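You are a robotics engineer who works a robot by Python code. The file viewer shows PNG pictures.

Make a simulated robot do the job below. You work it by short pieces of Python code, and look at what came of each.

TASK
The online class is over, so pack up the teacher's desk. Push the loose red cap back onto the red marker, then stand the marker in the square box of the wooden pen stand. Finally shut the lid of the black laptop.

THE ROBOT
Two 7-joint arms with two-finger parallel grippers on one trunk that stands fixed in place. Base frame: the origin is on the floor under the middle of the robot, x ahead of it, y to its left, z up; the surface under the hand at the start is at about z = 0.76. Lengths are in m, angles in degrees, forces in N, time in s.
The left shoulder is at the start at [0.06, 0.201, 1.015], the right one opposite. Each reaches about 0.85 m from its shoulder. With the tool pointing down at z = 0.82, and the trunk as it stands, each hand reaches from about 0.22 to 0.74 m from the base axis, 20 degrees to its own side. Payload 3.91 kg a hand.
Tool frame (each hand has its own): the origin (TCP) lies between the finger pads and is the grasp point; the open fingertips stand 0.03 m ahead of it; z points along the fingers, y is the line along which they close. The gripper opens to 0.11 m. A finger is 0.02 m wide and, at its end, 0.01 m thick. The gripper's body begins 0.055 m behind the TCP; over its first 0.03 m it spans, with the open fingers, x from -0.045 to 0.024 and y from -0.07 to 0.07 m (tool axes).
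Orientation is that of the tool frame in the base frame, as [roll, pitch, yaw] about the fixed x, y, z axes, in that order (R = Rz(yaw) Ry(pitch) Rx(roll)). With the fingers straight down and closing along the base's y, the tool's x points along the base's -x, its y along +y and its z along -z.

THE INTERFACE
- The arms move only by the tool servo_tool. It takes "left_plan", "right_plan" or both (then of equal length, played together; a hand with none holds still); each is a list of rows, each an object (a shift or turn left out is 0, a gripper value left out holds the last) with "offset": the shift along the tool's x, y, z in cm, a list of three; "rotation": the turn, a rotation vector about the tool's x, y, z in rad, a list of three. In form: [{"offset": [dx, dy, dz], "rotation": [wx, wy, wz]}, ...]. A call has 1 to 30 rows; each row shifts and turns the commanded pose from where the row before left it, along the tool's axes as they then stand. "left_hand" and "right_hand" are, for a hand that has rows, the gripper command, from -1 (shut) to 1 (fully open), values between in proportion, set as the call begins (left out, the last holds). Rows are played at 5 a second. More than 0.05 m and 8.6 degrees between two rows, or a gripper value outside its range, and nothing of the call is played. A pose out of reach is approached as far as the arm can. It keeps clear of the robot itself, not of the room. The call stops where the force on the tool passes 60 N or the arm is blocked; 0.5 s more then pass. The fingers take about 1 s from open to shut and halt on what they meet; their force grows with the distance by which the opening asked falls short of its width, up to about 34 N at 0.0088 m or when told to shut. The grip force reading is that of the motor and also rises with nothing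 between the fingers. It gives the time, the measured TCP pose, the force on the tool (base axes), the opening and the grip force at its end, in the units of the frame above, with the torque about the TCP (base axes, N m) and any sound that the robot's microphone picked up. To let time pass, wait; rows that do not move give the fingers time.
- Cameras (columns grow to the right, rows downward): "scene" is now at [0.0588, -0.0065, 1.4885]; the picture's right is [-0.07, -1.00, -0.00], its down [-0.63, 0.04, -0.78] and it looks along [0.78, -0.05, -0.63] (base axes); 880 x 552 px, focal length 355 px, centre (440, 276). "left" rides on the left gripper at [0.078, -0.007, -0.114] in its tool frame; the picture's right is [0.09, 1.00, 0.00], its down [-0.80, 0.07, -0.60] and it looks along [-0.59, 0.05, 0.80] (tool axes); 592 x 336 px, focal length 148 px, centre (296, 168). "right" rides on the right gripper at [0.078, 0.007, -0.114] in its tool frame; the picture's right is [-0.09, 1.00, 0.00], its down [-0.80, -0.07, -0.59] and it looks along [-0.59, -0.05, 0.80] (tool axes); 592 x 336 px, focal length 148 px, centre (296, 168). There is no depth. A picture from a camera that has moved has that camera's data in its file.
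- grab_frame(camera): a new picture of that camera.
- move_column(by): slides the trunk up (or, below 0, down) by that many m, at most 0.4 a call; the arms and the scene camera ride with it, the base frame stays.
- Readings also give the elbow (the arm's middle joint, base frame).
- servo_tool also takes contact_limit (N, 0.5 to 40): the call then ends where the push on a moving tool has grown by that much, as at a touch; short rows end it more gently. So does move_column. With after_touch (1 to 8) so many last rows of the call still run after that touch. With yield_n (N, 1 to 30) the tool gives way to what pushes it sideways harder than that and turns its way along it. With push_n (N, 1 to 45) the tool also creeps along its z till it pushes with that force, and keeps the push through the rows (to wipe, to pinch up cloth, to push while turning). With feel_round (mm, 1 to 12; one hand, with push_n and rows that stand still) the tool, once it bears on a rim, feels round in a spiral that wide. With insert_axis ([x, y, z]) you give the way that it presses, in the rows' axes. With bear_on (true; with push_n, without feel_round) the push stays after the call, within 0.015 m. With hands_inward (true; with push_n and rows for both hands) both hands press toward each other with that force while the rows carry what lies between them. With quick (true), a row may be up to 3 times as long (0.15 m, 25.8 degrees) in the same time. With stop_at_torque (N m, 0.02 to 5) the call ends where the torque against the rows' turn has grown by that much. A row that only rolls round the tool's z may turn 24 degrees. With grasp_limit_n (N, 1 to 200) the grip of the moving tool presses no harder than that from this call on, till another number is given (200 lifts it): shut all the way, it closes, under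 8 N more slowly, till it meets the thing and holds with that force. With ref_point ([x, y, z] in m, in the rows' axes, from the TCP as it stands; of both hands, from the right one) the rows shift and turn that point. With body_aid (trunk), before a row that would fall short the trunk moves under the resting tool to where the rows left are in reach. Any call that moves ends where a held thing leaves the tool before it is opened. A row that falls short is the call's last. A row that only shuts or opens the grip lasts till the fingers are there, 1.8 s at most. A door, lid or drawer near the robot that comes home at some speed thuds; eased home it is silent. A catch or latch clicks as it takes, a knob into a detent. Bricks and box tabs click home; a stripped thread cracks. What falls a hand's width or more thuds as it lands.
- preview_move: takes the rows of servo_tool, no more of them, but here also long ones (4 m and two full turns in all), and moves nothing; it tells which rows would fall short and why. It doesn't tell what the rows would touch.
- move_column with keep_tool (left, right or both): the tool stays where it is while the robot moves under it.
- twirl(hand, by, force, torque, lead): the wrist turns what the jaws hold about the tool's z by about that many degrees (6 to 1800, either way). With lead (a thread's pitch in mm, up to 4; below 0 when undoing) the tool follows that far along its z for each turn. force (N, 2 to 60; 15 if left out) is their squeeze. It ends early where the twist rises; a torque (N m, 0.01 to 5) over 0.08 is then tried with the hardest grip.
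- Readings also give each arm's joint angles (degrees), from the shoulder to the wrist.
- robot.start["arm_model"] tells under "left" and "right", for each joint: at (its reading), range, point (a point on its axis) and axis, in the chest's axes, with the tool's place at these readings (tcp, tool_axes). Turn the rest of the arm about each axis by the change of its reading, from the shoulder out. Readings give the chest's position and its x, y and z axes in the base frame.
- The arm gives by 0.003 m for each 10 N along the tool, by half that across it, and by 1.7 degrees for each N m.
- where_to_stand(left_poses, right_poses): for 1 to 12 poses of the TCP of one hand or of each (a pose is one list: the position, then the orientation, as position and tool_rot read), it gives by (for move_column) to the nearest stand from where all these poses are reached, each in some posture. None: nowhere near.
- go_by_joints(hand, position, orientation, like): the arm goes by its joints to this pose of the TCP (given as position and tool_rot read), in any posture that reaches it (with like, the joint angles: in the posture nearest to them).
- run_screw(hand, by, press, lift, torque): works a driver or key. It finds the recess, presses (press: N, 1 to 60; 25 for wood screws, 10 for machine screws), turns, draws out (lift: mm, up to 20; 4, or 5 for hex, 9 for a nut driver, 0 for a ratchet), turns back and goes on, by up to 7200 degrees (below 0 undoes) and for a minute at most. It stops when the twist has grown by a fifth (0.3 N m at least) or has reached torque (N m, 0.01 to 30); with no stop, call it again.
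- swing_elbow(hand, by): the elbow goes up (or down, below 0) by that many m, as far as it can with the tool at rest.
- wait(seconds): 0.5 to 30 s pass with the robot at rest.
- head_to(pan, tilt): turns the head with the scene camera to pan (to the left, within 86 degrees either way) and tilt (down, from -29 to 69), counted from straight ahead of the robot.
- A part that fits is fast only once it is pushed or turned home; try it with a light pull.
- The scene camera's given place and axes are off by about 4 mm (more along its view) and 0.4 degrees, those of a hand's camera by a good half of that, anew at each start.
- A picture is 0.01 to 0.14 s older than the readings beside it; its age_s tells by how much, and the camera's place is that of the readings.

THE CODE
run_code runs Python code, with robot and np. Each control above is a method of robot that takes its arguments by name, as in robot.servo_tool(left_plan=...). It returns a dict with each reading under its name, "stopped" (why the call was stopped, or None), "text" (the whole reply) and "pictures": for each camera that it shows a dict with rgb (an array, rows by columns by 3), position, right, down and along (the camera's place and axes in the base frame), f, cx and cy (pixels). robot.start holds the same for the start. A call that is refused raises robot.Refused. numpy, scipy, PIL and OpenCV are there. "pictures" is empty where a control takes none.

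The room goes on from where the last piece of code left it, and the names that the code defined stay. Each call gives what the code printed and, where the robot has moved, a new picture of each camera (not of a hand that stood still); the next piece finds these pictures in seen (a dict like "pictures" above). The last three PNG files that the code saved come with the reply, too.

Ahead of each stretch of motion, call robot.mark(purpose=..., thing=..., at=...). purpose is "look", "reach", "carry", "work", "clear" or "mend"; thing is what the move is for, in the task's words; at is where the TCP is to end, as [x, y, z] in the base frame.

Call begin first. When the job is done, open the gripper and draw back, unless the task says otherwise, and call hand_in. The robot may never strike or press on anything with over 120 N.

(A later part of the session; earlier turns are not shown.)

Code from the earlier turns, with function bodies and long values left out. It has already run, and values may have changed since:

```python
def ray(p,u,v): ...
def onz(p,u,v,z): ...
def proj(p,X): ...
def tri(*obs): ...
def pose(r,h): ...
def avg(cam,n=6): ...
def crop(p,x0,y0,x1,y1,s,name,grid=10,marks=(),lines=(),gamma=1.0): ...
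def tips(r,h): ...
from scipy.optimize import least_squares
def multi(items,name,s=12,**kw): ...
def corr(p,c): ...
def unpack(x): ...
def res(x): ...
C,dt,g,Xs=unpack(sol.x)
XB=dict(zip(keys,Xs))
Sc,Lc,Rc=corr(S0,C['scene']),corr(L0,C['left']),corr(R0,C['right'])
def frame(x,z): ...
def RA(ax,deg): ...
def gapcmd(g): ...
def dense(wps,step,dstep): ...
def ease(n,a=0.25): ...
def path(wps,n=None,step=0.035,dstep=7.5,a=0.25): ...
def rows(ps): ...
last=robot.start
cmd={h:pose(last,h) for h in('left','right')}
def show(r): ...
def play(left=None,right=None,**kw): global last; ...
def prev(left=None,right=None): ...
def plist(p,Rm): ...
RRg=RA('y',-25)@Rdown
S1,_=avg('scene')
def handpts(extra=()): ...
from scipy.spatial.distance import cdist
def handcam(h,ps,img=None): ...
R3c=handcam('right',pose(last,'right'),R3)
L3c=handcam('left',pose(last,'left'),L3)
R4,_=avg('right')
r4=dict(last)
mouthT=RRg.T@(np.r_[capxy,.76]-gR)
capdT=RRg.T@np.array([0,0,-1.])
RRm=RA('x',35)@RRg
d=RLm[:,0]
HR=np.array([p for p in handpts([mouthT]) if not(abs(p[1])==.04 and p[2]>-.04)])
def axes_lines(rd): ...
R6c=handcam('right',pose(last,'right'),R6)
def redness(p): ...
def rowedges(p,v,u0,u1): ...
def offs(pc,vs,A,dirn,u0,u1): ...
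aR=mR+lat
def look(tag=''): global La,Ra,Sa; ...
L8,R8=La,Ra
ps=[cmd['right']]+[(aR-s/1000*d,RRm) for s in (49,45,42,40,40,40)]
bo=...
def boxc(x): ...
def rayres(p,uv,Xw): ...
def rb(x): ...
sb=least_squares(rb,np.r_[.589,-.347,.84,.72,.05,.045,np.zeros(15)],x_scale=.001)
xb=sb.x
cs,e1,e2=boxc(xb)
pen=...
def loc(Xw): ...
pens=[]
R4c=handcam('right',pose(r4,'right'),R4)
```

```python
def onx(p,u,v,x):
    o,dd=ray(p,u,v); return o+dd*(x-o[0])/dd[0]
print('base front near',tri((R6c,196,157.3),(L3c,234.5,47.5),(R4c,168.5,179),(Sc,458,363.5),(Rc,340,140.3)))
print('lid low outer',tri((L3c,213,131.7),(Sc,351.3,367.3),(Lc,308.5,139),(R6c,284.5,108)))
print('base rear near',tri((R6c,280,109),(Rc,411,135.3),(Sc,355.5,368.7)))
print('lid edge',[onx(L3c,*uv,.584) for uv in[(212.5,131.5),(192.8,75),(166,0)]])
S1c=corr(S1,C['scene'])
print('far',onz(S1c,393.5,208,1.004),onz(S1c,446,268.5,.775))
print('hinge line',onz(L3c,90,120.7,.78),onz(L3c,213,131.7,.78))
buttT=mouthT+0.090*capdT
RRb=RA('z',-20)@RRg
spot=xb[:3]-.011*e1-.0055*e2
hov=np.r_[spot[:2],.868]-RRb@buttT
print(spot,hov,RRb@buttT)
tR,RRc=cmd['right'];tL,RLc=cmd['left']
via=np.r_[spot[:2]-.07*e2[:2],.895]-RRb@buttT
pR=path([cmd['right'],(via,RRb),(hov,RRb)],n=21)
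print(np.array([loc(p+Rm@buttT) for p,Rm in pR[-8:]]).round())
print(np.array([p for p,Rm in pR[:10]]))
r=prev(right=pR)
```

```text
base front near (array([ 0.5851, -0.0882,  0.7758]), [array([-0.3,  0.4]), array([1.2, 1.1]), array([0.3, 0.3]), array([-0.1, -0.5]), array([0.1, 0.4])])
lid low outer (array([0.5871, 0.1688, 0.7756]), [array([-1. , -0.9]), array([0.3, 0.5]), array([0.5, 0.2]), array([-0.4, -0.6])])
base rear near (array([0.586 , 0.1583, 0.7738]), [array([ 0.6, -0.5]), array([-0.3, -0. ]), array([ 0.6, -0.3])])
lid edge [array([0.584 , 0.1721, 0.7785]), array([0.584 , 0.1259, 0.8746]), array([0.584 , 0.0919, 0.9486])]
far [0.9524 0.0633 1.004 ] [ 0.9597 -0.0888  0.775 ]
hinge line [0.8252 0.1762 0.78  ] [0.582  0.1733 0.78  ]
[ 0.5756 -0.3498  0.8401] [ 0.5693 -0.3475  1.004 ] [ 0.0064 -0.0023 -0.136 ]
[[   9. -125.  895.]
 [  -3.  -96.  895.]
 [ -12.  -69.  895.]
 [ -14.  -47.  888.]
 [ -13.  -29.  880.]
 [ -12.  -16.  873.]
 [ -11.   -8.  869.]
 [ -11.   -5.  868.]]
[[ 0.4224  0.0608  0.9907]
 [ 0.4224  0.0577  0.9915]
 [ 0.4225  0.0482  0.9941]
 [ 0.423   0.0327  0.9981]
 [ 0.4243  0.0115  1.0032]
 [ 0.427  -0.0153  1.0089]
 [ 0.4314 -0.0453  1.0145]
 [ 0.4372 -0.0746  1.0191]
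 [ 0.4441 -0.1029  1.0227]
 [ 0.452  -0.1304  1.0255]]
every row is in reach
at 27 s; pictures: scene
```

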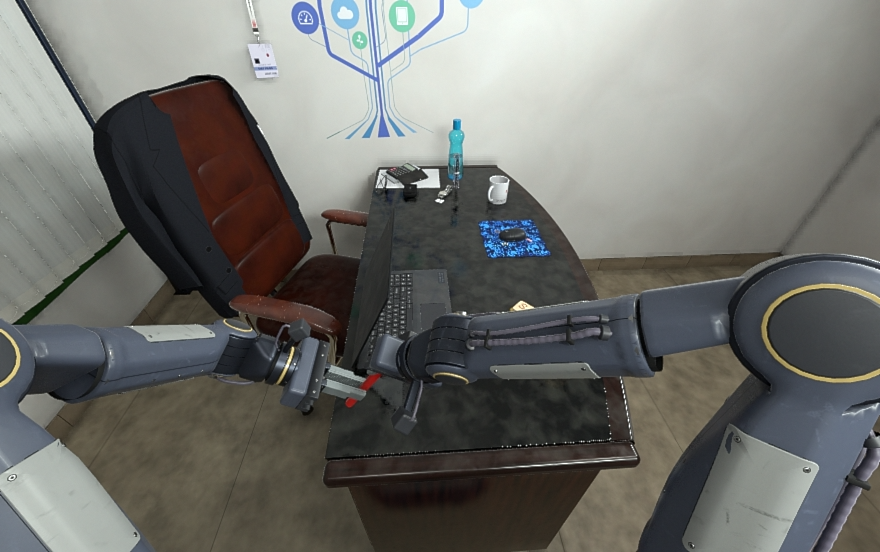

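```python
Hy,Hz,Ht=.162,.776,.007
R0L=frame([0,-1,0],[0,0,-1])
def lidpose(th,gap=0.,x=.70,rad=.215):
    Rm=RA('x',-(20+th*30/65))@RA('y',-18)@R0L
    a=np.radians(th);u=np.array([0,-np.cos(a),np.sin(a)]);n=np.array([0,np.sin(a),np.cos(a)])
    low=min((Rm@np.array([sx*.01,sy*.009,0]))@n for sx in(1,-1) for sy in(1,-1))
    tipc=np.array([x,Hy,Hz])+rad*u+(Ht+gap-low)*n
    return tipc-.03*Rm[:,2],Rm
for th in(65,40,20,0):print(th,lidpose(th)[0],robot.where_to_stand(left_poses=[plist(*lidpose(th))])['text'])
preL=lidpose(65,.02)
backL=(tL-.045*RLc[:,2]+[.004,0,0],RLc)
pL=path([cmd['left'],backL,preL],n=21)
print(np.array([p for p,_ in pL]))
# distance of the left hand to the lid, and of its fingers to the marker
a=np.radians(65);u=np.array([0,-np.cos(a),np.sin(a)]);n=np.array([0,np.sin(a),np.cos(a)])
lidpts=np.array([np.array([x,Hy,Hz])+s*u+Ht*n for x in np.arange(.583,.96,.01) for s in np.arange(0,.255,.01)])
HLo=np.array([p for p in handpts([[x,y,z] for x in(-.01,.01) for y in(-.03,-.02,.02,.03) for z in(.03,.02,.01,0)]) if not(abs(p[1]) in(.04,0) and p[2]>-.04)])
print([float(round(cdist(p+HLo@Rm.T,lidpts).min(),3)) for p,Rm in pL])
mk=np.array([mouthT+s*capdT for s in np.arange(-.045,.091,.005)])
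print([float(round(cdist(a_[0]+HLo@a_[1].T,b[0]+mk@b[1].T).min()-.008,3)) for a_,b in zip(pL,pR)][:8])
print([float(round(cdist(p+HR@Rm.T,lidpts).min(),3)) for p,Rm in pR][:10])
r=prev(pL,pR)
r=prev(left=[cmd['left'],backL,preL]+[lidpose(t) for t in np.linspace(65,-1,12)])
```

```text
65 [0.6907 0.1041 0.9944] by: 0.1
40 [0.6907 0.0215 0.9442] by: 0.1
20 [ 0.6907 -0.0222  0.8851] by: 0.0
0 [ 0.6907 -0.0432  0.8158] by: 0.0
[[0.43   0.1302 0.9367]
 [0.43   0.1321 0.9379]
 [0.4302 0.1379 0.9416]
 [0.4307 0.1481 0.9479]
 [0.432  0.1606 0.956 ]
 [0.4342 0.1671 0.9629]
 [0.4384 0.1671 0.9682]
 [0.4452 0.1669 0.9732]
 [0.4546 0.1665 0.9779]
 [0.4665 0.1658 0.9822]
 [0.4808 0.1647 0.9862]
 [0.4976 0.163  0.9898]
 [0.5168 0.1606 0.9929]
 [0.5382 0.1574 0.9957]
 [0.5619 0.1533 0.9981]
 [0.5878 0.1482 1.    ]
 [0.6157 0.1421 1.0014]
 [0.6414 0.1358 1.0022]
 [0.6624 0.1303 1.0026]
 [0.678  0.1259 1.0028]
 [0.6875 0.1232 1.0028]
 [0.6907 0.1222 1.0028]]
[0.117, 0.118, 0.123, 0.124, 0.126, 0.127, 0.124, 0.118, 0.11, 0.1, 0.089, 0.077, 0.065, 0.057, 0.052, 0.041, 0.032, 0.027, 0.021, 0.018, 0.016, 0.014]
[0.012, 0.011, 0.017, 0.036, 0.068, 0.101, 0.133, 0.165]
[0.148, 0.148, 0.148, 0.15, 0.153, 0.159, 0.17, 0.185, 0.201, 0.212]
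every row is in reach
every row is in reach
at 27 s; pictures: scene
```

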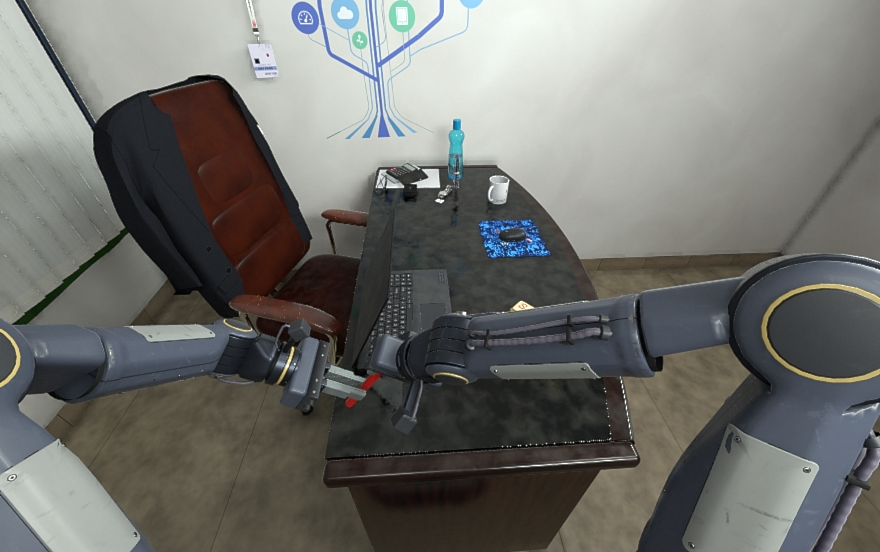

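```python
def lidpose(th,gap=0.,x=.68,rad=.215):
    Rm=RA('x',-(20+th*30/65))@RA('y',-26)@R0L
    a=np.radians(th);u=np.array([0,-np.cos(a),np.sin(a)]);n=np.array([0,np.sin(a),np.cos(a)])
    low=min((Rm@np.array([sx*.01,sy*.008,0]))@n for sx in(1,-1) for sy in(1,-1))
    tipc=np.array([x,Hy,Hz])+rad*u+(Ht+gap-low)*n
    return tipc-.03*Rm[:,2],Rm
for th in(65,40,20,0):print(th,lidpose(th)[0],robot.where_to_stand(left_poses=[plist(*lidpose(th))])['text'])
preL=lidpose(65,.028)
pL=path([cmd['left'],(tL-.035*RLc[:,2]+[.004,0,0],RLc),preL],n=21)
robot.mark(purpose='clear',thing='red marker',at=[float(v) for v in tL])
r=play(left=[cmd['left']]*2,left_hand=gapcmd(.04))
assert last['left_finger_gap']>.035 and last['right_finger_gap']>.012
robot.mark(purpose='carry',thing='red marker',at=[float(v) for v in hov])
r=play(pL,pR)
look();r9=dict(last);L9,R9,S9=La,Ra,Sa
def mline(rd):
    t,Rm=pose(rd,'right');return [t+Rm@mouthT,t+Rm@buttT]
def circ(c,rad): return [c+rad*np.array([np.cos(a),np.sin(a),0]) for a in np.linspace(0,2*np.pi,25)]
def boxview():
    ln=[mline(last),cs+[cs[0]],circ(spot,.008)]
    u,v=proj(Ra,spot).astype(int);crop(Ra,u-50,v-50,u+50,v+55,10,'a.png',lines=ln,gamma=.6)
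    u,v=proj(La,spot).astype(int);u2,v2=proj(Sa,spot).astype(int)
    multi([(La,u-35,max(0,v-55),u+35,max(0,v-55)+90),(Sa,u2-35,v2-55,u2+35,v2+35)],'b.png',9,lines=ln,gamma=.6)
boxview()
```

```text
65 [0.6668 0.1036 0.9937] by: 0.1
40 [0.6668 0.021  0.9436] by: 0.0
20 [ 0.6668 -0.0227  0.8844] by: 0.0
0 [ 0.6668 -0.0438  0.8151] by: 0.0
t: 29.1
left_position: [0.429, 0.1302, 0.9387]
left_tool_rot: [180.0, -55.0, -89.9]
left_contact_force: [0.7, 0.9, -0.2]
left_mean force: [0.31, -0.14, 0.03]
left_moment: [0.0, 0.02, -0.03]
left_finger_gap: 0.0405
left_grasp_force: 0.1
left_joint angles: [15.8, 28.3, 5.3, 108.2, 38.6, 57.7, 53.8]
left_elbow: [0.2136, 0.3446, 1.2796]
right_position: [0.4217, 0.0614, 0.992]
right_tool_rot: [142.0, 20.4, 164.7]
right_contact_force: [-0.6, -0.1, -0.9]
right_mean force: [-0.4, 0.28, -0.29]
right_moment: [0.01, -0.03, -0.02]
right_finger_gap: 0.0143
right_grasp_force: 34.1
right_joint angles: [-12.1, 26.1, 27.7, 117.2, -57.6, 17.2, 90.3]
right_elbow: [0.2051, -0.2768, 1.311]
left joints allow a turn about the tool's z of: [310.0, -130.0]
trunk travel left (down, up): [-0.459, 0.131]
chest position: [0.0019, 0.0021, 1.0141]
chest axes: [[1.0, 0.0, -0.0018], [0.0, 1.0, -0.0005], [0.0018, 0.0005, 1.0]]
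head pan, tilt: [-3.9, 38.8]
left off aim mm [-1. -0.  2.] deg [0.  0.  0.1]
t: 33.7
left_position: [0.6657, 0.1284, 1.0059]
left_tool_rot: [-154.0, -50.2, -90.0]
left_contact_force: [0.2, 1.0, 0.3]
left_moment: [-0.03, -0.04, 0.01]
left_finger_gap: 0.0405
left_grasp_force: 0.2
left_joint angles: [4.4, 42.2, 2.4, 71.1, 38.8, 45.9, 71.5]
left_elbow: [0.2856, 0.3036, 1.2433]
right_position: [0.568, -0.3458, 1.0053]
right_tool_rot: [179.9, 25.2, 159.9]
right_contact_force: [0.4, 0.8, 0.0]
right_moment: [0.03, 0.03, 0.0]
right_finger_gap: 0.0143
right_grasp_force: 34.1
right_joint angles: [25.2, 25.0, 26.1, 86.5, -47.6, 51.6, 36.4]
right_elbow: [0.1837, -0.3615, 1.2823]
left joints allow a turn about the tool's z of: [290.0, -110.0]
right joints allow a turn about the tool's z of: [210.0, -220.0]
trunk travel left (down, up): [-0.459, 0.131]
chest position: [0.0029, 0.0004, 1.0148]
chest axes: [[1.0, 0.0, -0.0023], [0.0, 1.0, 0.0003], [0.0023, -0.0003, 1.0]]
head pan, tilt: [-3.9, 38.8]
left off aim mm [-1.1 -0.5  0.4] deg [-0.2  0.  -0. ]
right off aim mm [-1.3  1.7  1.3] deg [ 0.02 -0.22 -0.06]
at 34 s; pictures: scene, right, left, a.png, b.png
```

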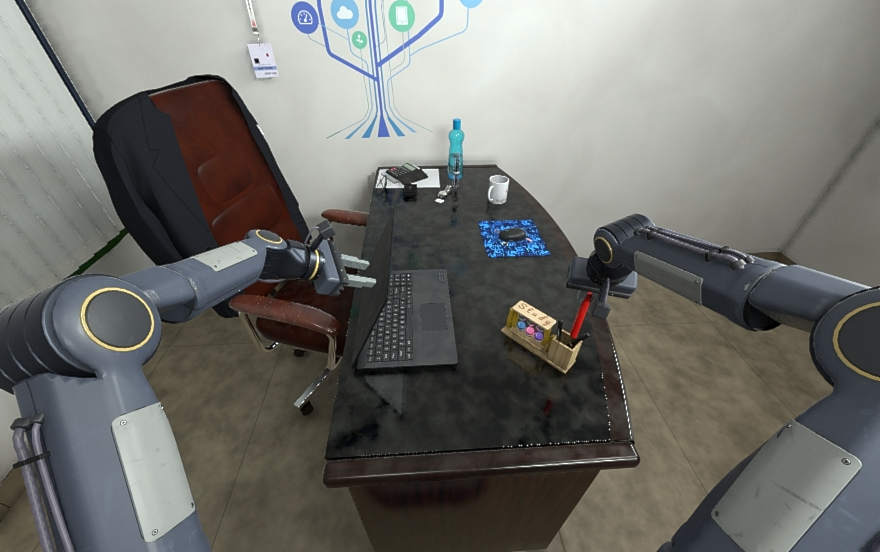

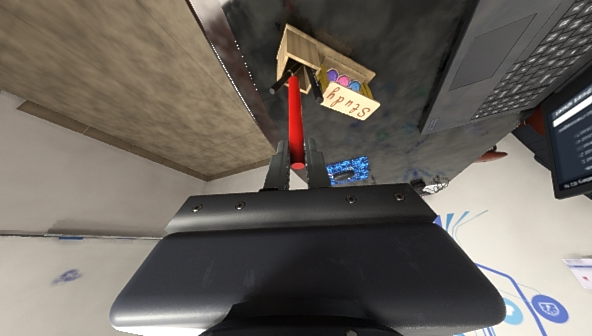

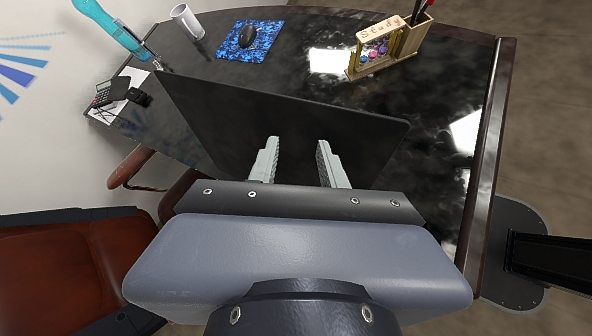

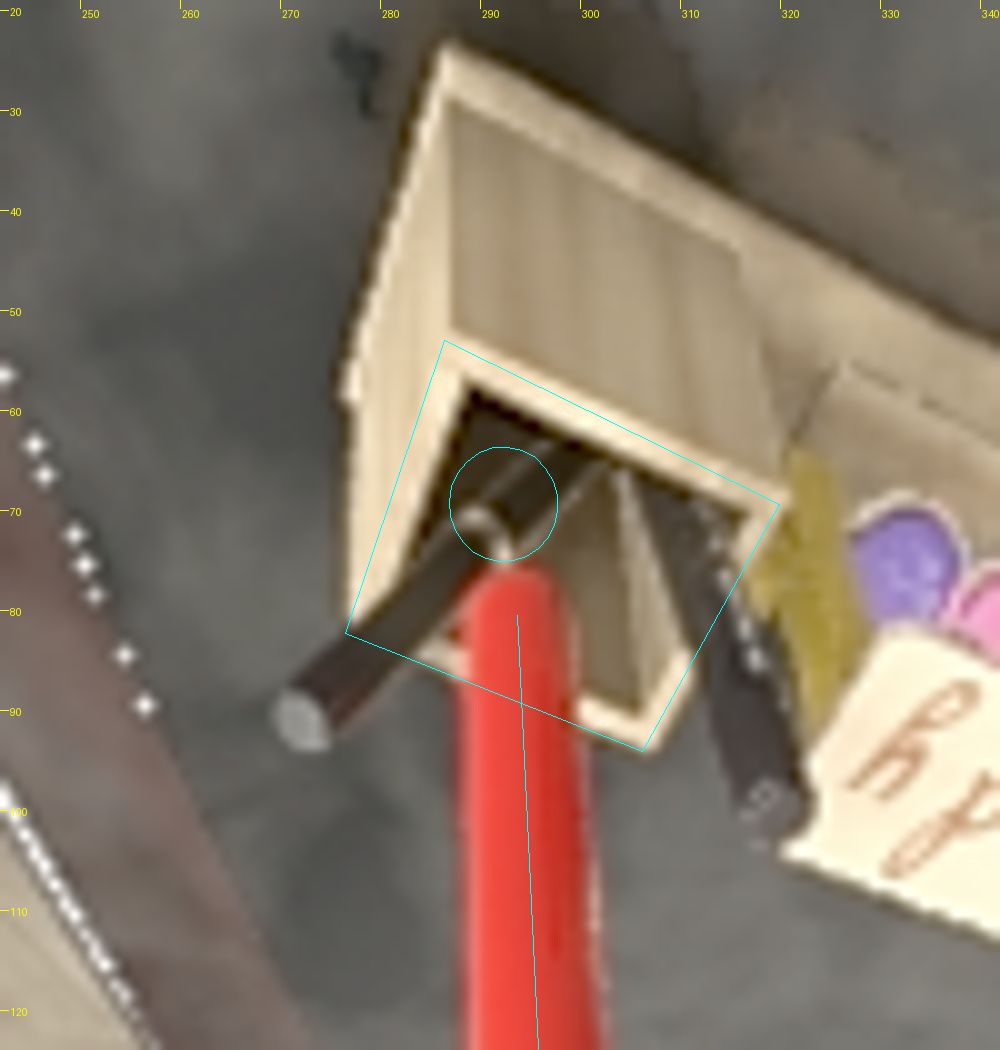

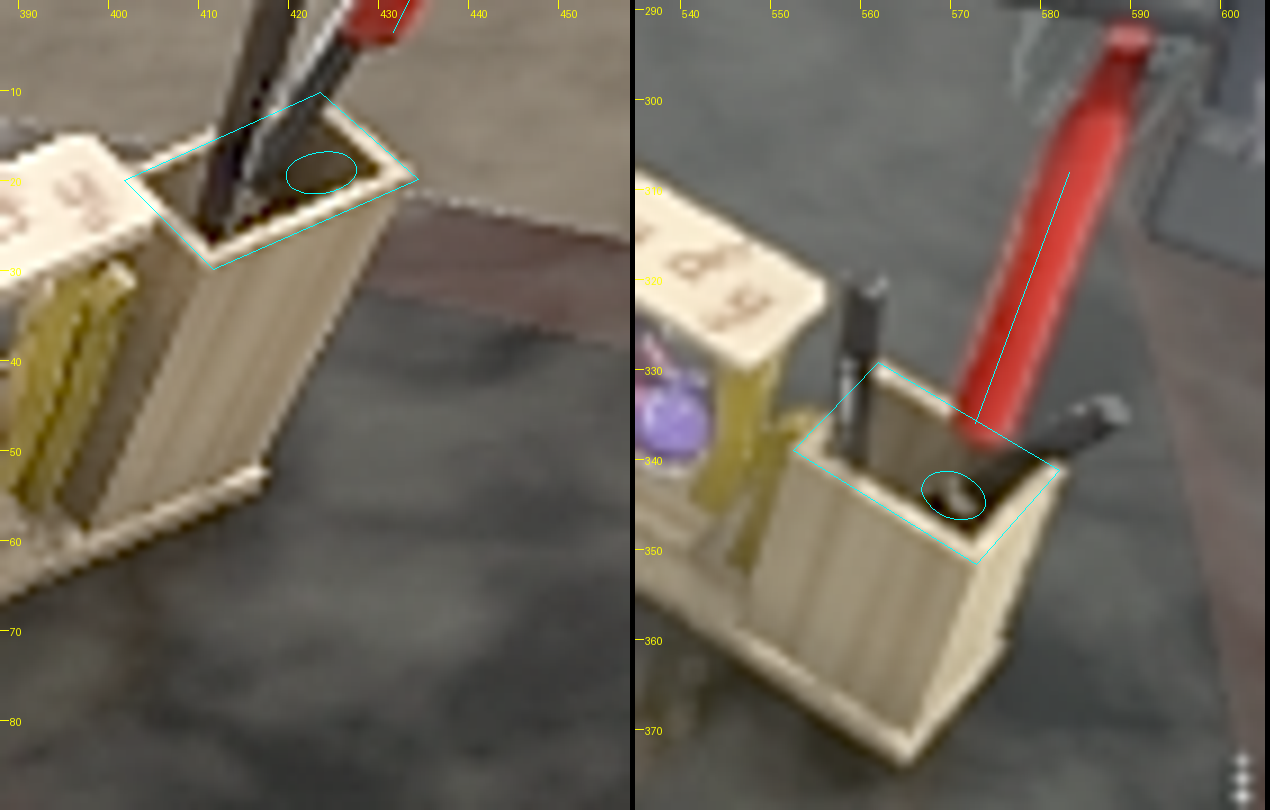

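```python
views=[(bo[i][0],xb[6+3*i:9+3*i],w) for i,w in enumerate([1,.4,.6,1,1])]+[(R9,np.zeros(3),1.5),(L9,np.zeros(3),1)]
pen2=[pen[0]+[[(272,90.5),(299,64.5)],[(425.5,5),(417,16)]],pen[1]+[[(319.5,99),(309,68)],[(418.3,1),(412,25)]]]
pl_=[]
for pn in pen2:
    def rp(x):
        A=np.r_[x[:2],.84];B=np.r_[x[2:],.88];r=[]
        for (p,sh,w),uvs in zip(views,pn):
            for uv in uvs:
                o,dd=ray(p,*uv);n=np.cross(dd,B-A);n/=np.linalg.norm(n);r.append(w*(A+sh-o)@n*1000)
        return r
    s=least_squares(rp,[.59,-.35,.59,-.35],x_scale=.001);A=np.r_[s.x[:2],.84];B=np.r_[s.x[2:],.88]
    print(np.round(s.fun,1)); q=np.array([loc(A+(B-A)*(z-.84)/.04) for z in np.arange(.77,.88,.01)]);pl_.append(q);print(q[::2].round(1))
print('inner corners',[loc(onz(R9,*uv,.8401)).round(1) for uv in[(288.7,57.3),(316.3,70.2),(306,90.3)]])
print('butt',loc(tri((R9,293.7,80.5),(S9,573.6,336.5),(L9,430.8,2.5))[0]),loc(mline(last)[1]))
print('floor',tri((R9,286.8,29),(R6c,45,223.7)))
best=[]
for a in np.arange(-14,0,.5):
  for b in np.arange(-10,2,.5):
    c=min(a+22-8,b+17.5-8,*[np.hypot(q[:,0]-a,q[:,1]-b).min()-13 for q in pl_]);best.append((round(float(c),2),a,b))
print(sorted(best)[-4:])
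```

```text
[-0.5  1.7  0.2 -1.3 -0.9 -0.1  0.4  0.8  1.3 -0.1 -1.5 -0.8 -0.3  1.3]
[[ 10.   23.5 770. ]
 [  1.   23.4 790. ]
 [ -8.   23.3 810. ]
 [-17.   23.1 830. ]
 [-26.   23.  850. ]
 [-35.   22.9 870. ]]
[-0.9 -2.1  0.2 -0.  -1.   0.2 -1.4 -0.2 -0.2 -0.7  1.8  1.2  2.1  1.3]
[[  5.3 -11.8 770. ]
 [  8.9 -11.1 790. ]
 [ 12.4 -10.5 810. ]
 [ 16.   -9.8 830. ]
 [ 19.5  -9.1 850. ]
 [ 23.1  -8.5 870. ]]
inner corners [array([-21.9, -18.3, 840.1]), array([ 22.1, -18.7, 840.1]), array([ 22.8,  15.7, 840.1])]
butt [-10.8121  -5.5442 868.7449] [-10.4504  -7.2819 869.3237]
floor (array([ 0.553 , -0.3468,  0.7667]), [array([-0.1, -0.2]), array([ 0.2, -0. ])])
[(5.5, np.float64(-8.5), np.float64(0.5)), (5.5, np.float64(-8.5), np.float64(1.0)), (5.5, np.float64(-8.5), np.float64(1.5)), (5.82, np.float64(-8.0), np.float64(1.5))]
at 34 s; pictures: none, as the robot has not moved
```

```python
top,e=tri((R9,272,91),(Sc,588.2,334.5),(Lc,120.3,133.5),(R6c,31.5,298),(Rc,252.3,158.5));print(loc(top),e)
ring,e=tri((R9,290,73),(Sc,571,343.5),(Lc,144.5,133),(Rc,263,153));print(loc(ring),e)
q=np.array([loc(top+(ring-top)*(z-top[2])/(ring[2]-top[2])) for z in np.arange(.77,.88,.01)]);print(q.round(1));pl_[0]=q
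best=[]
for a in np.arange(-14,0,.5):
  for b in np.arange(-10,2,.5):
    c=min(a+22-8,b+18.3-8,*[np.hypot(q[:,0]-a,q[:,1]-b).min()-13 for q in pl_]);best.append((round(float(c),2),float(a),float(b)))
print(sorted(best)[-4:])
```

```text
[-34.4551  16.093  874.6983] [array([-0.1,  0.3]), array([-0.2,  0. ]), array([-0.,  0.]), array([-0.2,  0.1]), array([-0. , -0.1])]
[ -9.4448   6.7818 829.1715] [array([0.1, 0.7]), array([0.1, 0.2]), array([-0.1, -1. ]), array([0.3, 0.7])]
[[ 23.1  -5.3 770. ]
 [ 17.6  -3.3 780. ]
 [ 12.1  -1.2 790. ]
 [  6.6   0.8 800. ]
 [  1.1   2.9 810. ]
 [ -4.4   4.9 820. ]
 [ -9.9   7.  830. ]
 [-15.4   9.  840. ]
 [-20.9  11.  850. ]
 [-26.4  13.1 860. ]
 [-31.9  15.1 870. ]]
[(1.8, -12.0, -8.5), (1.8, -11.5, -8.5), (1.8, -11.0, -8.5), (1.97, -12.0, -8.0)]
at 34 s; pictures: none, as the robot has not moved
```

```python
sh=-.0007*e1-.001*e2
dn=hov+sh+[0,0,-.106]
robot.mark(purpose='carry',thing='red marker',at=[float(v) for v in dn])
zs=[4,9,14,19,24,29,34,39,44,49,54,59,64,69,74,79,84,88,92,95,97.5,100,102,104,106]
r=play(right=[cmd['right']]+[(hov+sh+[0,0,-z/1000],RRb) for z in zs],contact_limit=3)
look()
print(loc(mline(last)[1]))
crop(Ra,235,40,375,185,7,'a.png',gamma=.6,lines=[cs+[cs[0]]])
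multi([(La,375,0,455,75),(Sa,535,300,615,380)],'b.png',8,gamma=.6,lines=[cs+[cs[0]]])
```

```text
t: 39.4
left_position: [0.666, 0.1283, 1.006]
left_tool_rot: [-154.0, -50.2, -90.0]
left_contact_force: [-0.2, -0.1, 0.3]
left_moment: [0.03, 0.01, 0.02]
left_finger_gap: 0.0405
left_grasp_force: 0.0
left_joint angles: [4.4, 42.2, 2.5, 71.1, 38.9, 45.8, 71.5]
left_elbow: [0.2837, 0.3029, 1.2471]
right_position: [0.5676, -0.3478, 0.9035]
right_tool_rot: [179.9, 25.2, 159.9]
right_contact_force: [-0.2, -0.3, 0.6]
right_moment: [0.01, -0.03, 0.0]
right_finger_gap: 0.0143
right_grasp_force: 33.7
right_joint angles: [25.7, 32.8, 20.3, 93.6, -58.5, 38.0, 46.9]
right_elbow: [0.2228, -0.3725, 1.2557]
right joints allow a turn about the tool's z of: [210.0, -220.0]
trunk travel left (down, up): [-0.46, 0.13]
chest position: [0.003, 0.0004, 1.0153]
chest axes: [[1.0, 0.0, -0.0024], [0.0, 1.0, 0.0003], [0.0024, -0.0003, 1.0]]
head pan, tilt: [-3.9, 38.8]
stopped in row 25 (right hand): the force on the tool changed by as much as was asked; the commanded pose now lies on the row's line, as far along as the tool got
right off aim mm [-0.5 -0.6  5.5] deg [ 0.02 -0.22 -0.06]
[-12.0735  -6.0468 767.5237]
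at 39 s; pictures: scene, right, a.png, b.png
```

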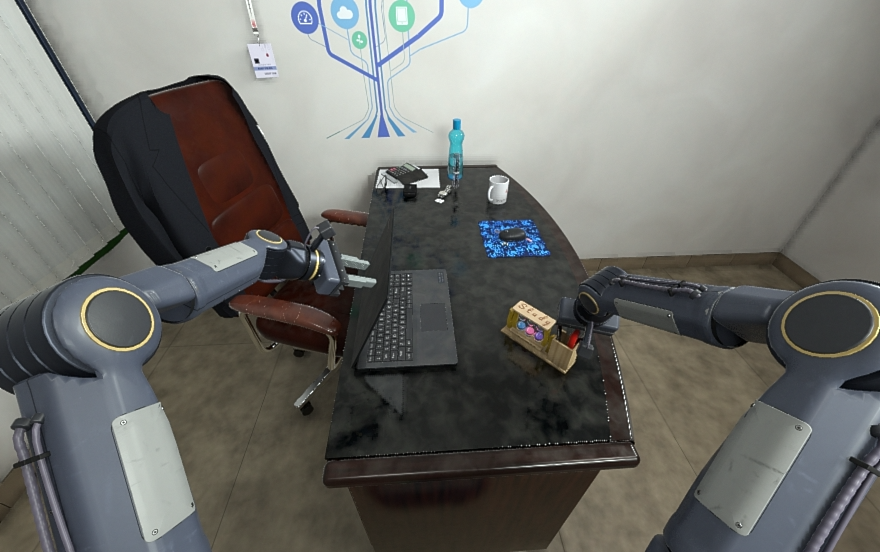

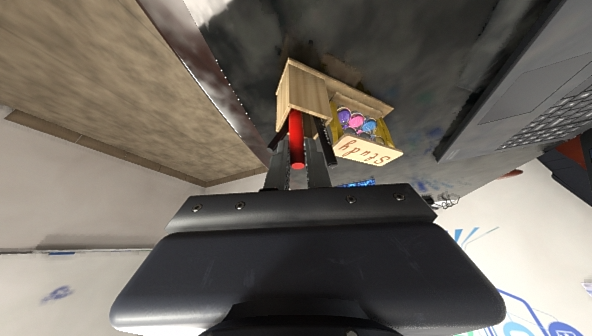

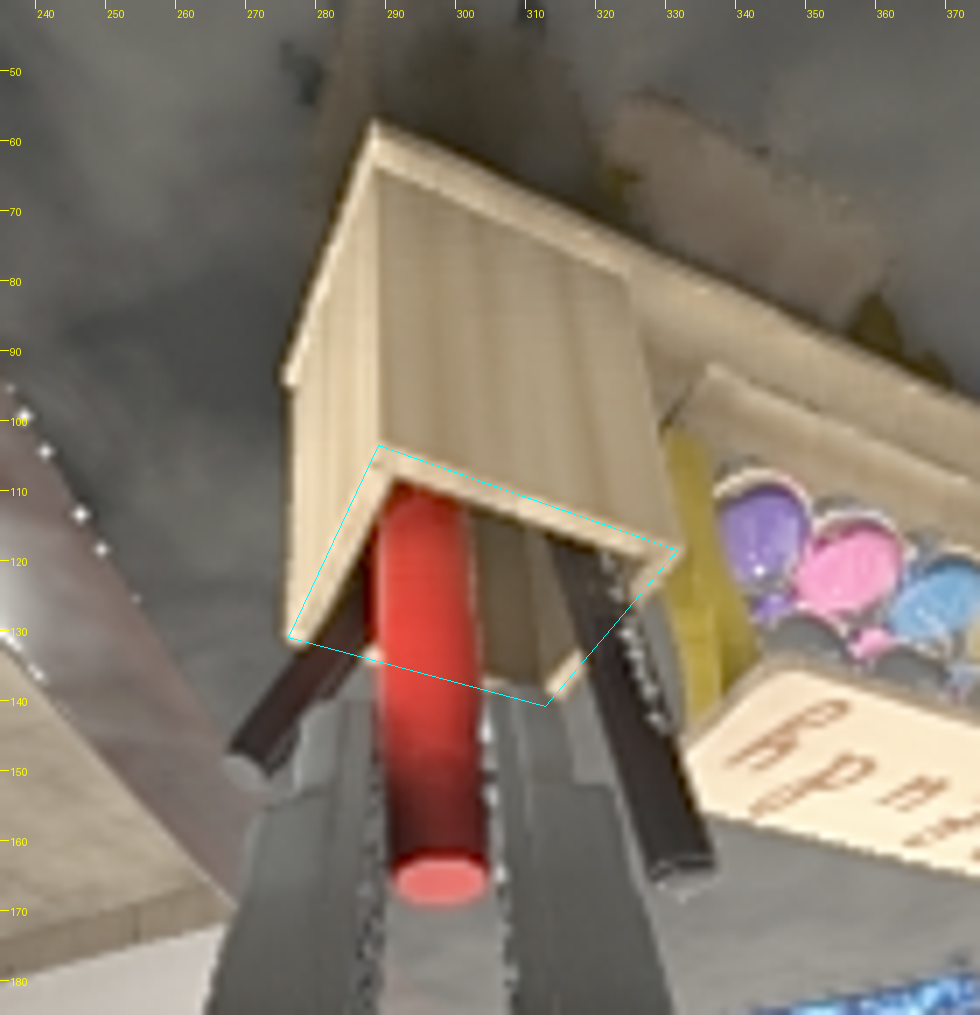

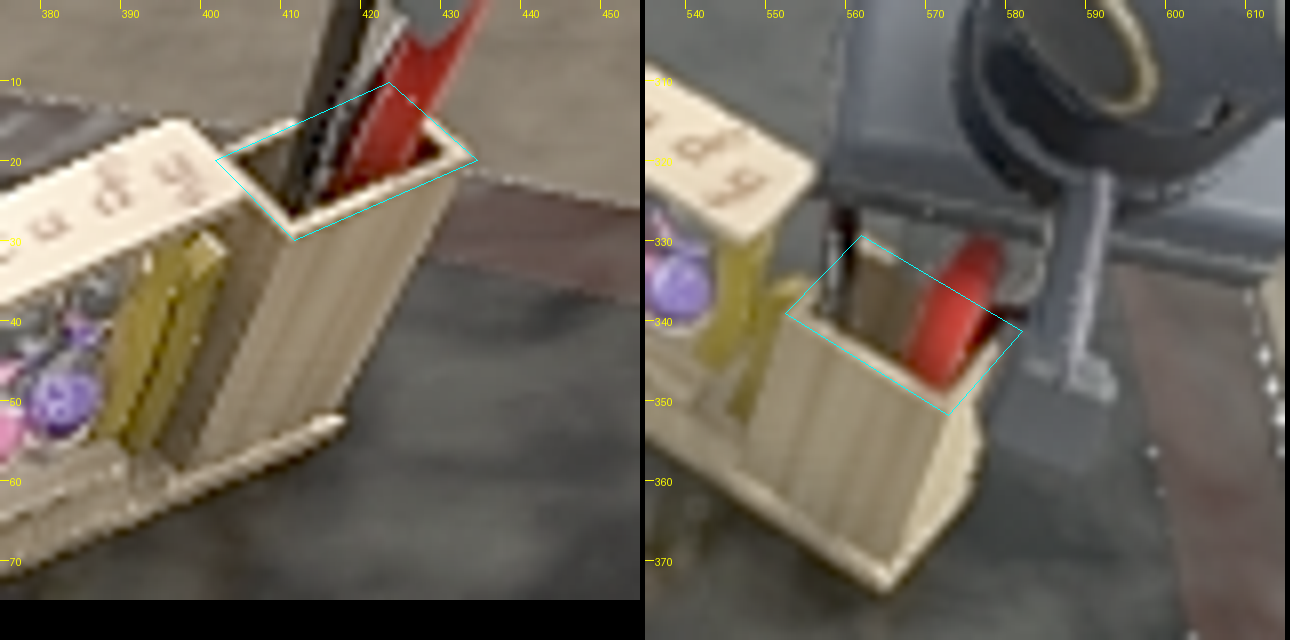

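```python
t,Rm=cmd['right']
endR=t-.12*Rm[:,2]+[-.02,0,0]
robot.mark(purpose='clear',thing='red marker',at=[float(v) for v in endR])
r=play(right=[cmd['right']]*2,right_hand=gapcmd(.028))
assert last['right_finger_gap']>.024
r=play(right=path([cmd['right'],(t-.045*Rm[:,2],Rm),(endR,Rm)],n=8,a=.35))
look()
u,v=proj(Ra,spot).astype(int);crop(Ra,u-50,v-50,u+70,v+55,8,'a.png',lines=[cs+[cs[0]]],gamma=.6)
multi([(La,375,0,455,75),(Sa,535,300,615,380)],'b.png',8,gamma=.6,lines=[cs+[cs[0]]])
def lidrect(th):
    a=np.radians(th);u=np.array([0,-np.cos(a),np.sin(a)]);n=np.array([0,np.sin(a),np.cos(a)])
    return [np.array([x,Hy,Hz])+s*u+Ht*n for x,s in[(.585,0),(.585,.25),(.958,.25),(.958,0),(.585,0)]]
crop(La,130,50,440,200,4,'c.png',grid=20,lines=[lidrect(65)],gamma=.55)
```

```text
t: 40.0
left_position: [0.6659, 0.1282, 1.006]
left_tool_rot: [-154.0, -50.2, -90.0]
left_contact_force: [-0.3, 0.5, 1.1]
left_mean force: [-0.08, -0.03, 0.08]
left_moment: [-0.01, -0.02, -0.02]
left_finger_gap: 0.0405
left_grasp_force: 0.0
left_joint angles: [4.4, 42.2, 2.5, 71.2, 38.9, 45.8, 71.4]
left_elbow: [0.2837, 0.3029, 1.2471]
right_position: [0.5675, -0.348, 0.9036]
right_tool_rot: [179.9, 25.1, 159.9]
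right_contact_force: [0.1, -0.5, -0.6]
right_mean force: [0.04, 0.1, 0.31]
right_moment: [0.0, 0.05, -0.03]
right_finger_gap: 0.0286
right_grasp_force: 0.0
right_joint angles: [25.8, 32.8, 20.4, 93.5, -58.4, 38.1, 46.8]
right_elbow: [0.2236, -0.3753, 1.2524]
right joints allow a turn about the tool's z of: [210.0, -220.0]
trunk travel left (down, up): [-0.46, 0.13]
chest position: [0.0031, 0.0004, 1.0153]
chest axes: [[1.0, 0.0, -0.0024], [0.0, 1.0, 0.0003], [0.0024, -0.0003, 1.0]]
head pan, tilt: [-3.9, 38.8]
right off aim mm [-0.1 -0.2  0.1] deg [0.03 0.09 0.  ]
t: 41.9
left_position: [0.666, 0.1283, 1.006]
left_tool_rot: [-154.0, -50.2, -90.0]
left_contact_force: [-0.2, 0.8, 0.6]
left_moment: [-0.03, 0.0, 0.01]
left_finger_gap: 0.0405
left_grasp_force: 0.1
left_joint angles: [4.4, 42.3, 2.4, 71.1, 38.8, 45.8, 71.5]
left_elbow: [0.2881, 0.3032, 1.2453]
right_position: [0.5016, -0.3262, 1.0118]
right_tool_rot: [179.9, 25.2, 159.9]
right_contact_force: [0.1, 0.1, -0.3]
right_moment: [-0.01, 0.0, -0.03]
right_finger_gap: 0.0286
right_grasp_force: 0.1
right_joint angles: [26.6, 13.5, 26.3, 101.4, -44.7, 47.6, 39.0]
right_elbow: [0.1309, -0.3463, 1.311]
right joints allow a turn about the tool's z of: [140.0, -220.0]
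trunk travel left (down, up): [-0.46, 0.13]
chest position: [0.0027, 0.0005, 1.0153]
chest axes: [[1.0, 0.0, -0.0021], [0.0, 1.0, 0.0002], [0.0021, -0.0002, 1.0]]
head pan, tilt: [-3.9, 38.8]
right off aim mm [ 2.1  4.2 -0.3] deg [0. 0. 0.]
at 42 s; pictures: scene, right, a.png, b.png, c.png
```

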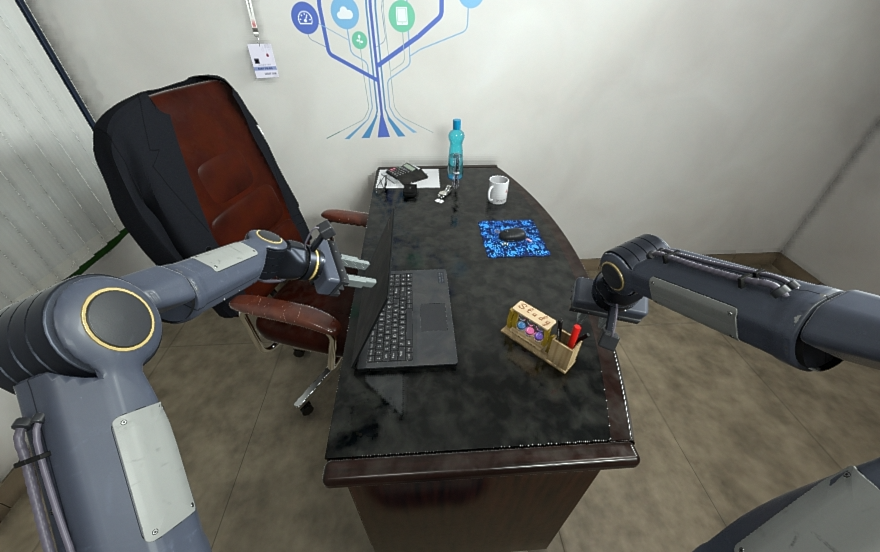

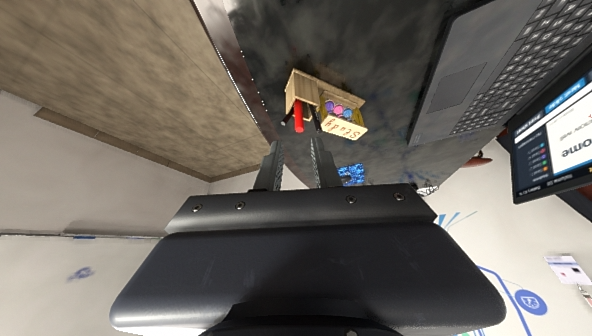

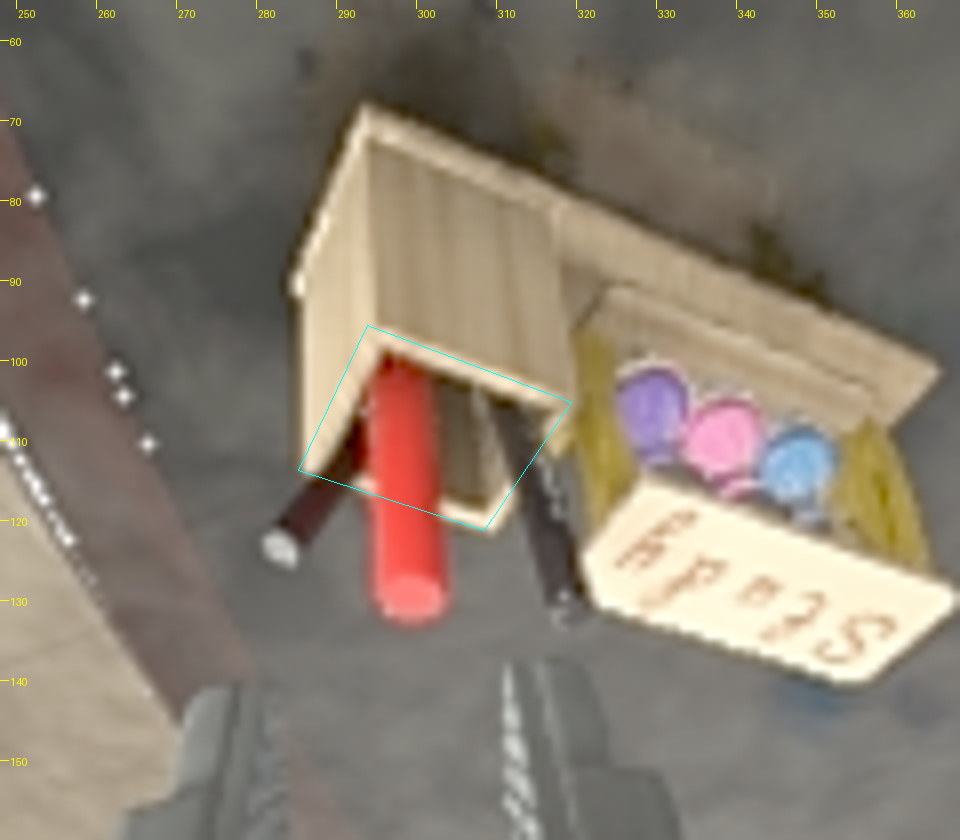

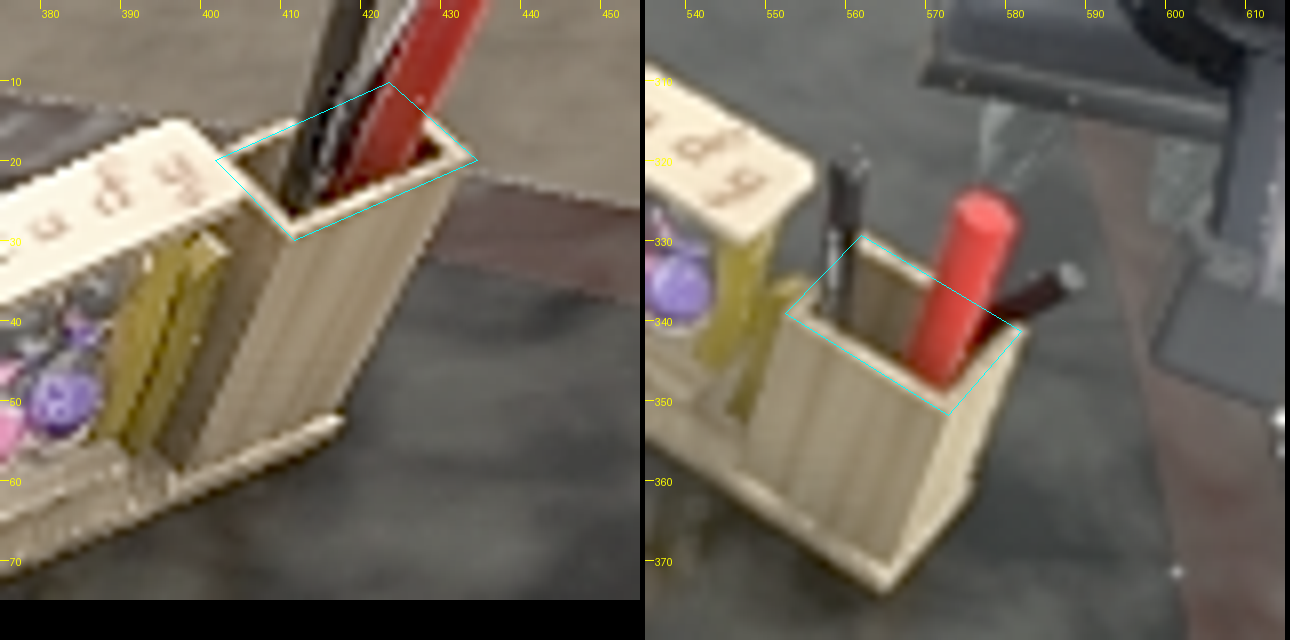

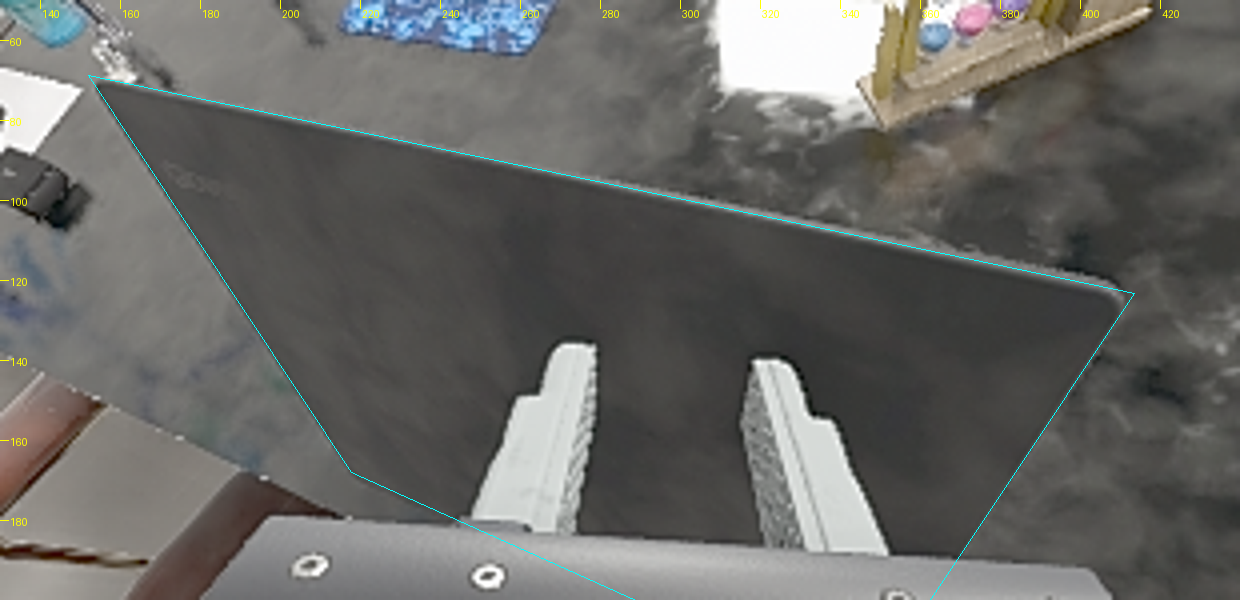

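```python
R11,S11=Ra,Sa
robot.mark(purpose='work',thing='lid of the black laptop',at=[float(v) for v in lidpose(0)[0]])
ps=[cmd['left']]+[lidpose(65,g) for g in(.023,.015,.007,.001)]+[lidpose(t) for t in(63.5,61.3,59,57)]
r=play(left=ps,left_hand=gapcmd(.002))
look()
base=[np.array([x,y,.775]) for x,y in[(.585,.16),(.585,-.088),(.958,-.088),(.958,.16)]]
crop(Sa,330,195,480,385,5,'a.png',lines=[lidrect(57),base],gamma=.55)
crop(Ra,400,0,592,220,4,'b.png',lines=[lidrect(57),base],gamma=.55)
```

```text
t: 43.9
left_position: [0.6652, 0.0749, 0.9821]
left_tool_rot: [-153.9, -46.6, -90.1]
left_contact_force: [0.0, 2.2, -0.4]
left_moment: [0.07, 0.01, -0.04]
left_finger_gap: 0.0001
left_grasp_force: 23.5
left_joint angles: [-2.4, 44.9, 0.9, 73.4, 37.0, 38.0, 74.1]
left_elbow: [0.301, 0.2763, 1.2409]
right_position: [0.5018, -0.3263, 1.0116]
right_tool_rot: [179.9, 25.2, 159.9]
right_contact_force: [-0.2, -0.5, -0.2]
right_moment: [-0.02, 0.0, -0.02]
right_finger_gap: 0.0286
right_grasp_force: 0.0
right_joint angles: [26.5, 13.5, 26.2, 101.4, -44.7, 47.6, 39.1]
right_elbow: [0.1332, -0.3473, 1.3137]
left joints allow a turn about the tool's z of: [300.0, -110.0]
trunk travel left (down, up): [-0.46, 0.13]
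chest position: [0.0027, 0.0004, 1.0153]
chest axes: [[1.0, 0.0, -0.0021], [0.0, 1.0, 0.0003], [0.0021, -0.0003, 1.0]]
head pan, tilt: [-3.9, 38.8]
left off aim mm [-1.6  0.2  0.5] deg [-0.29 -0.07 -0.03]
at 44 s; pictures: scene, left, a.png, b.png
```

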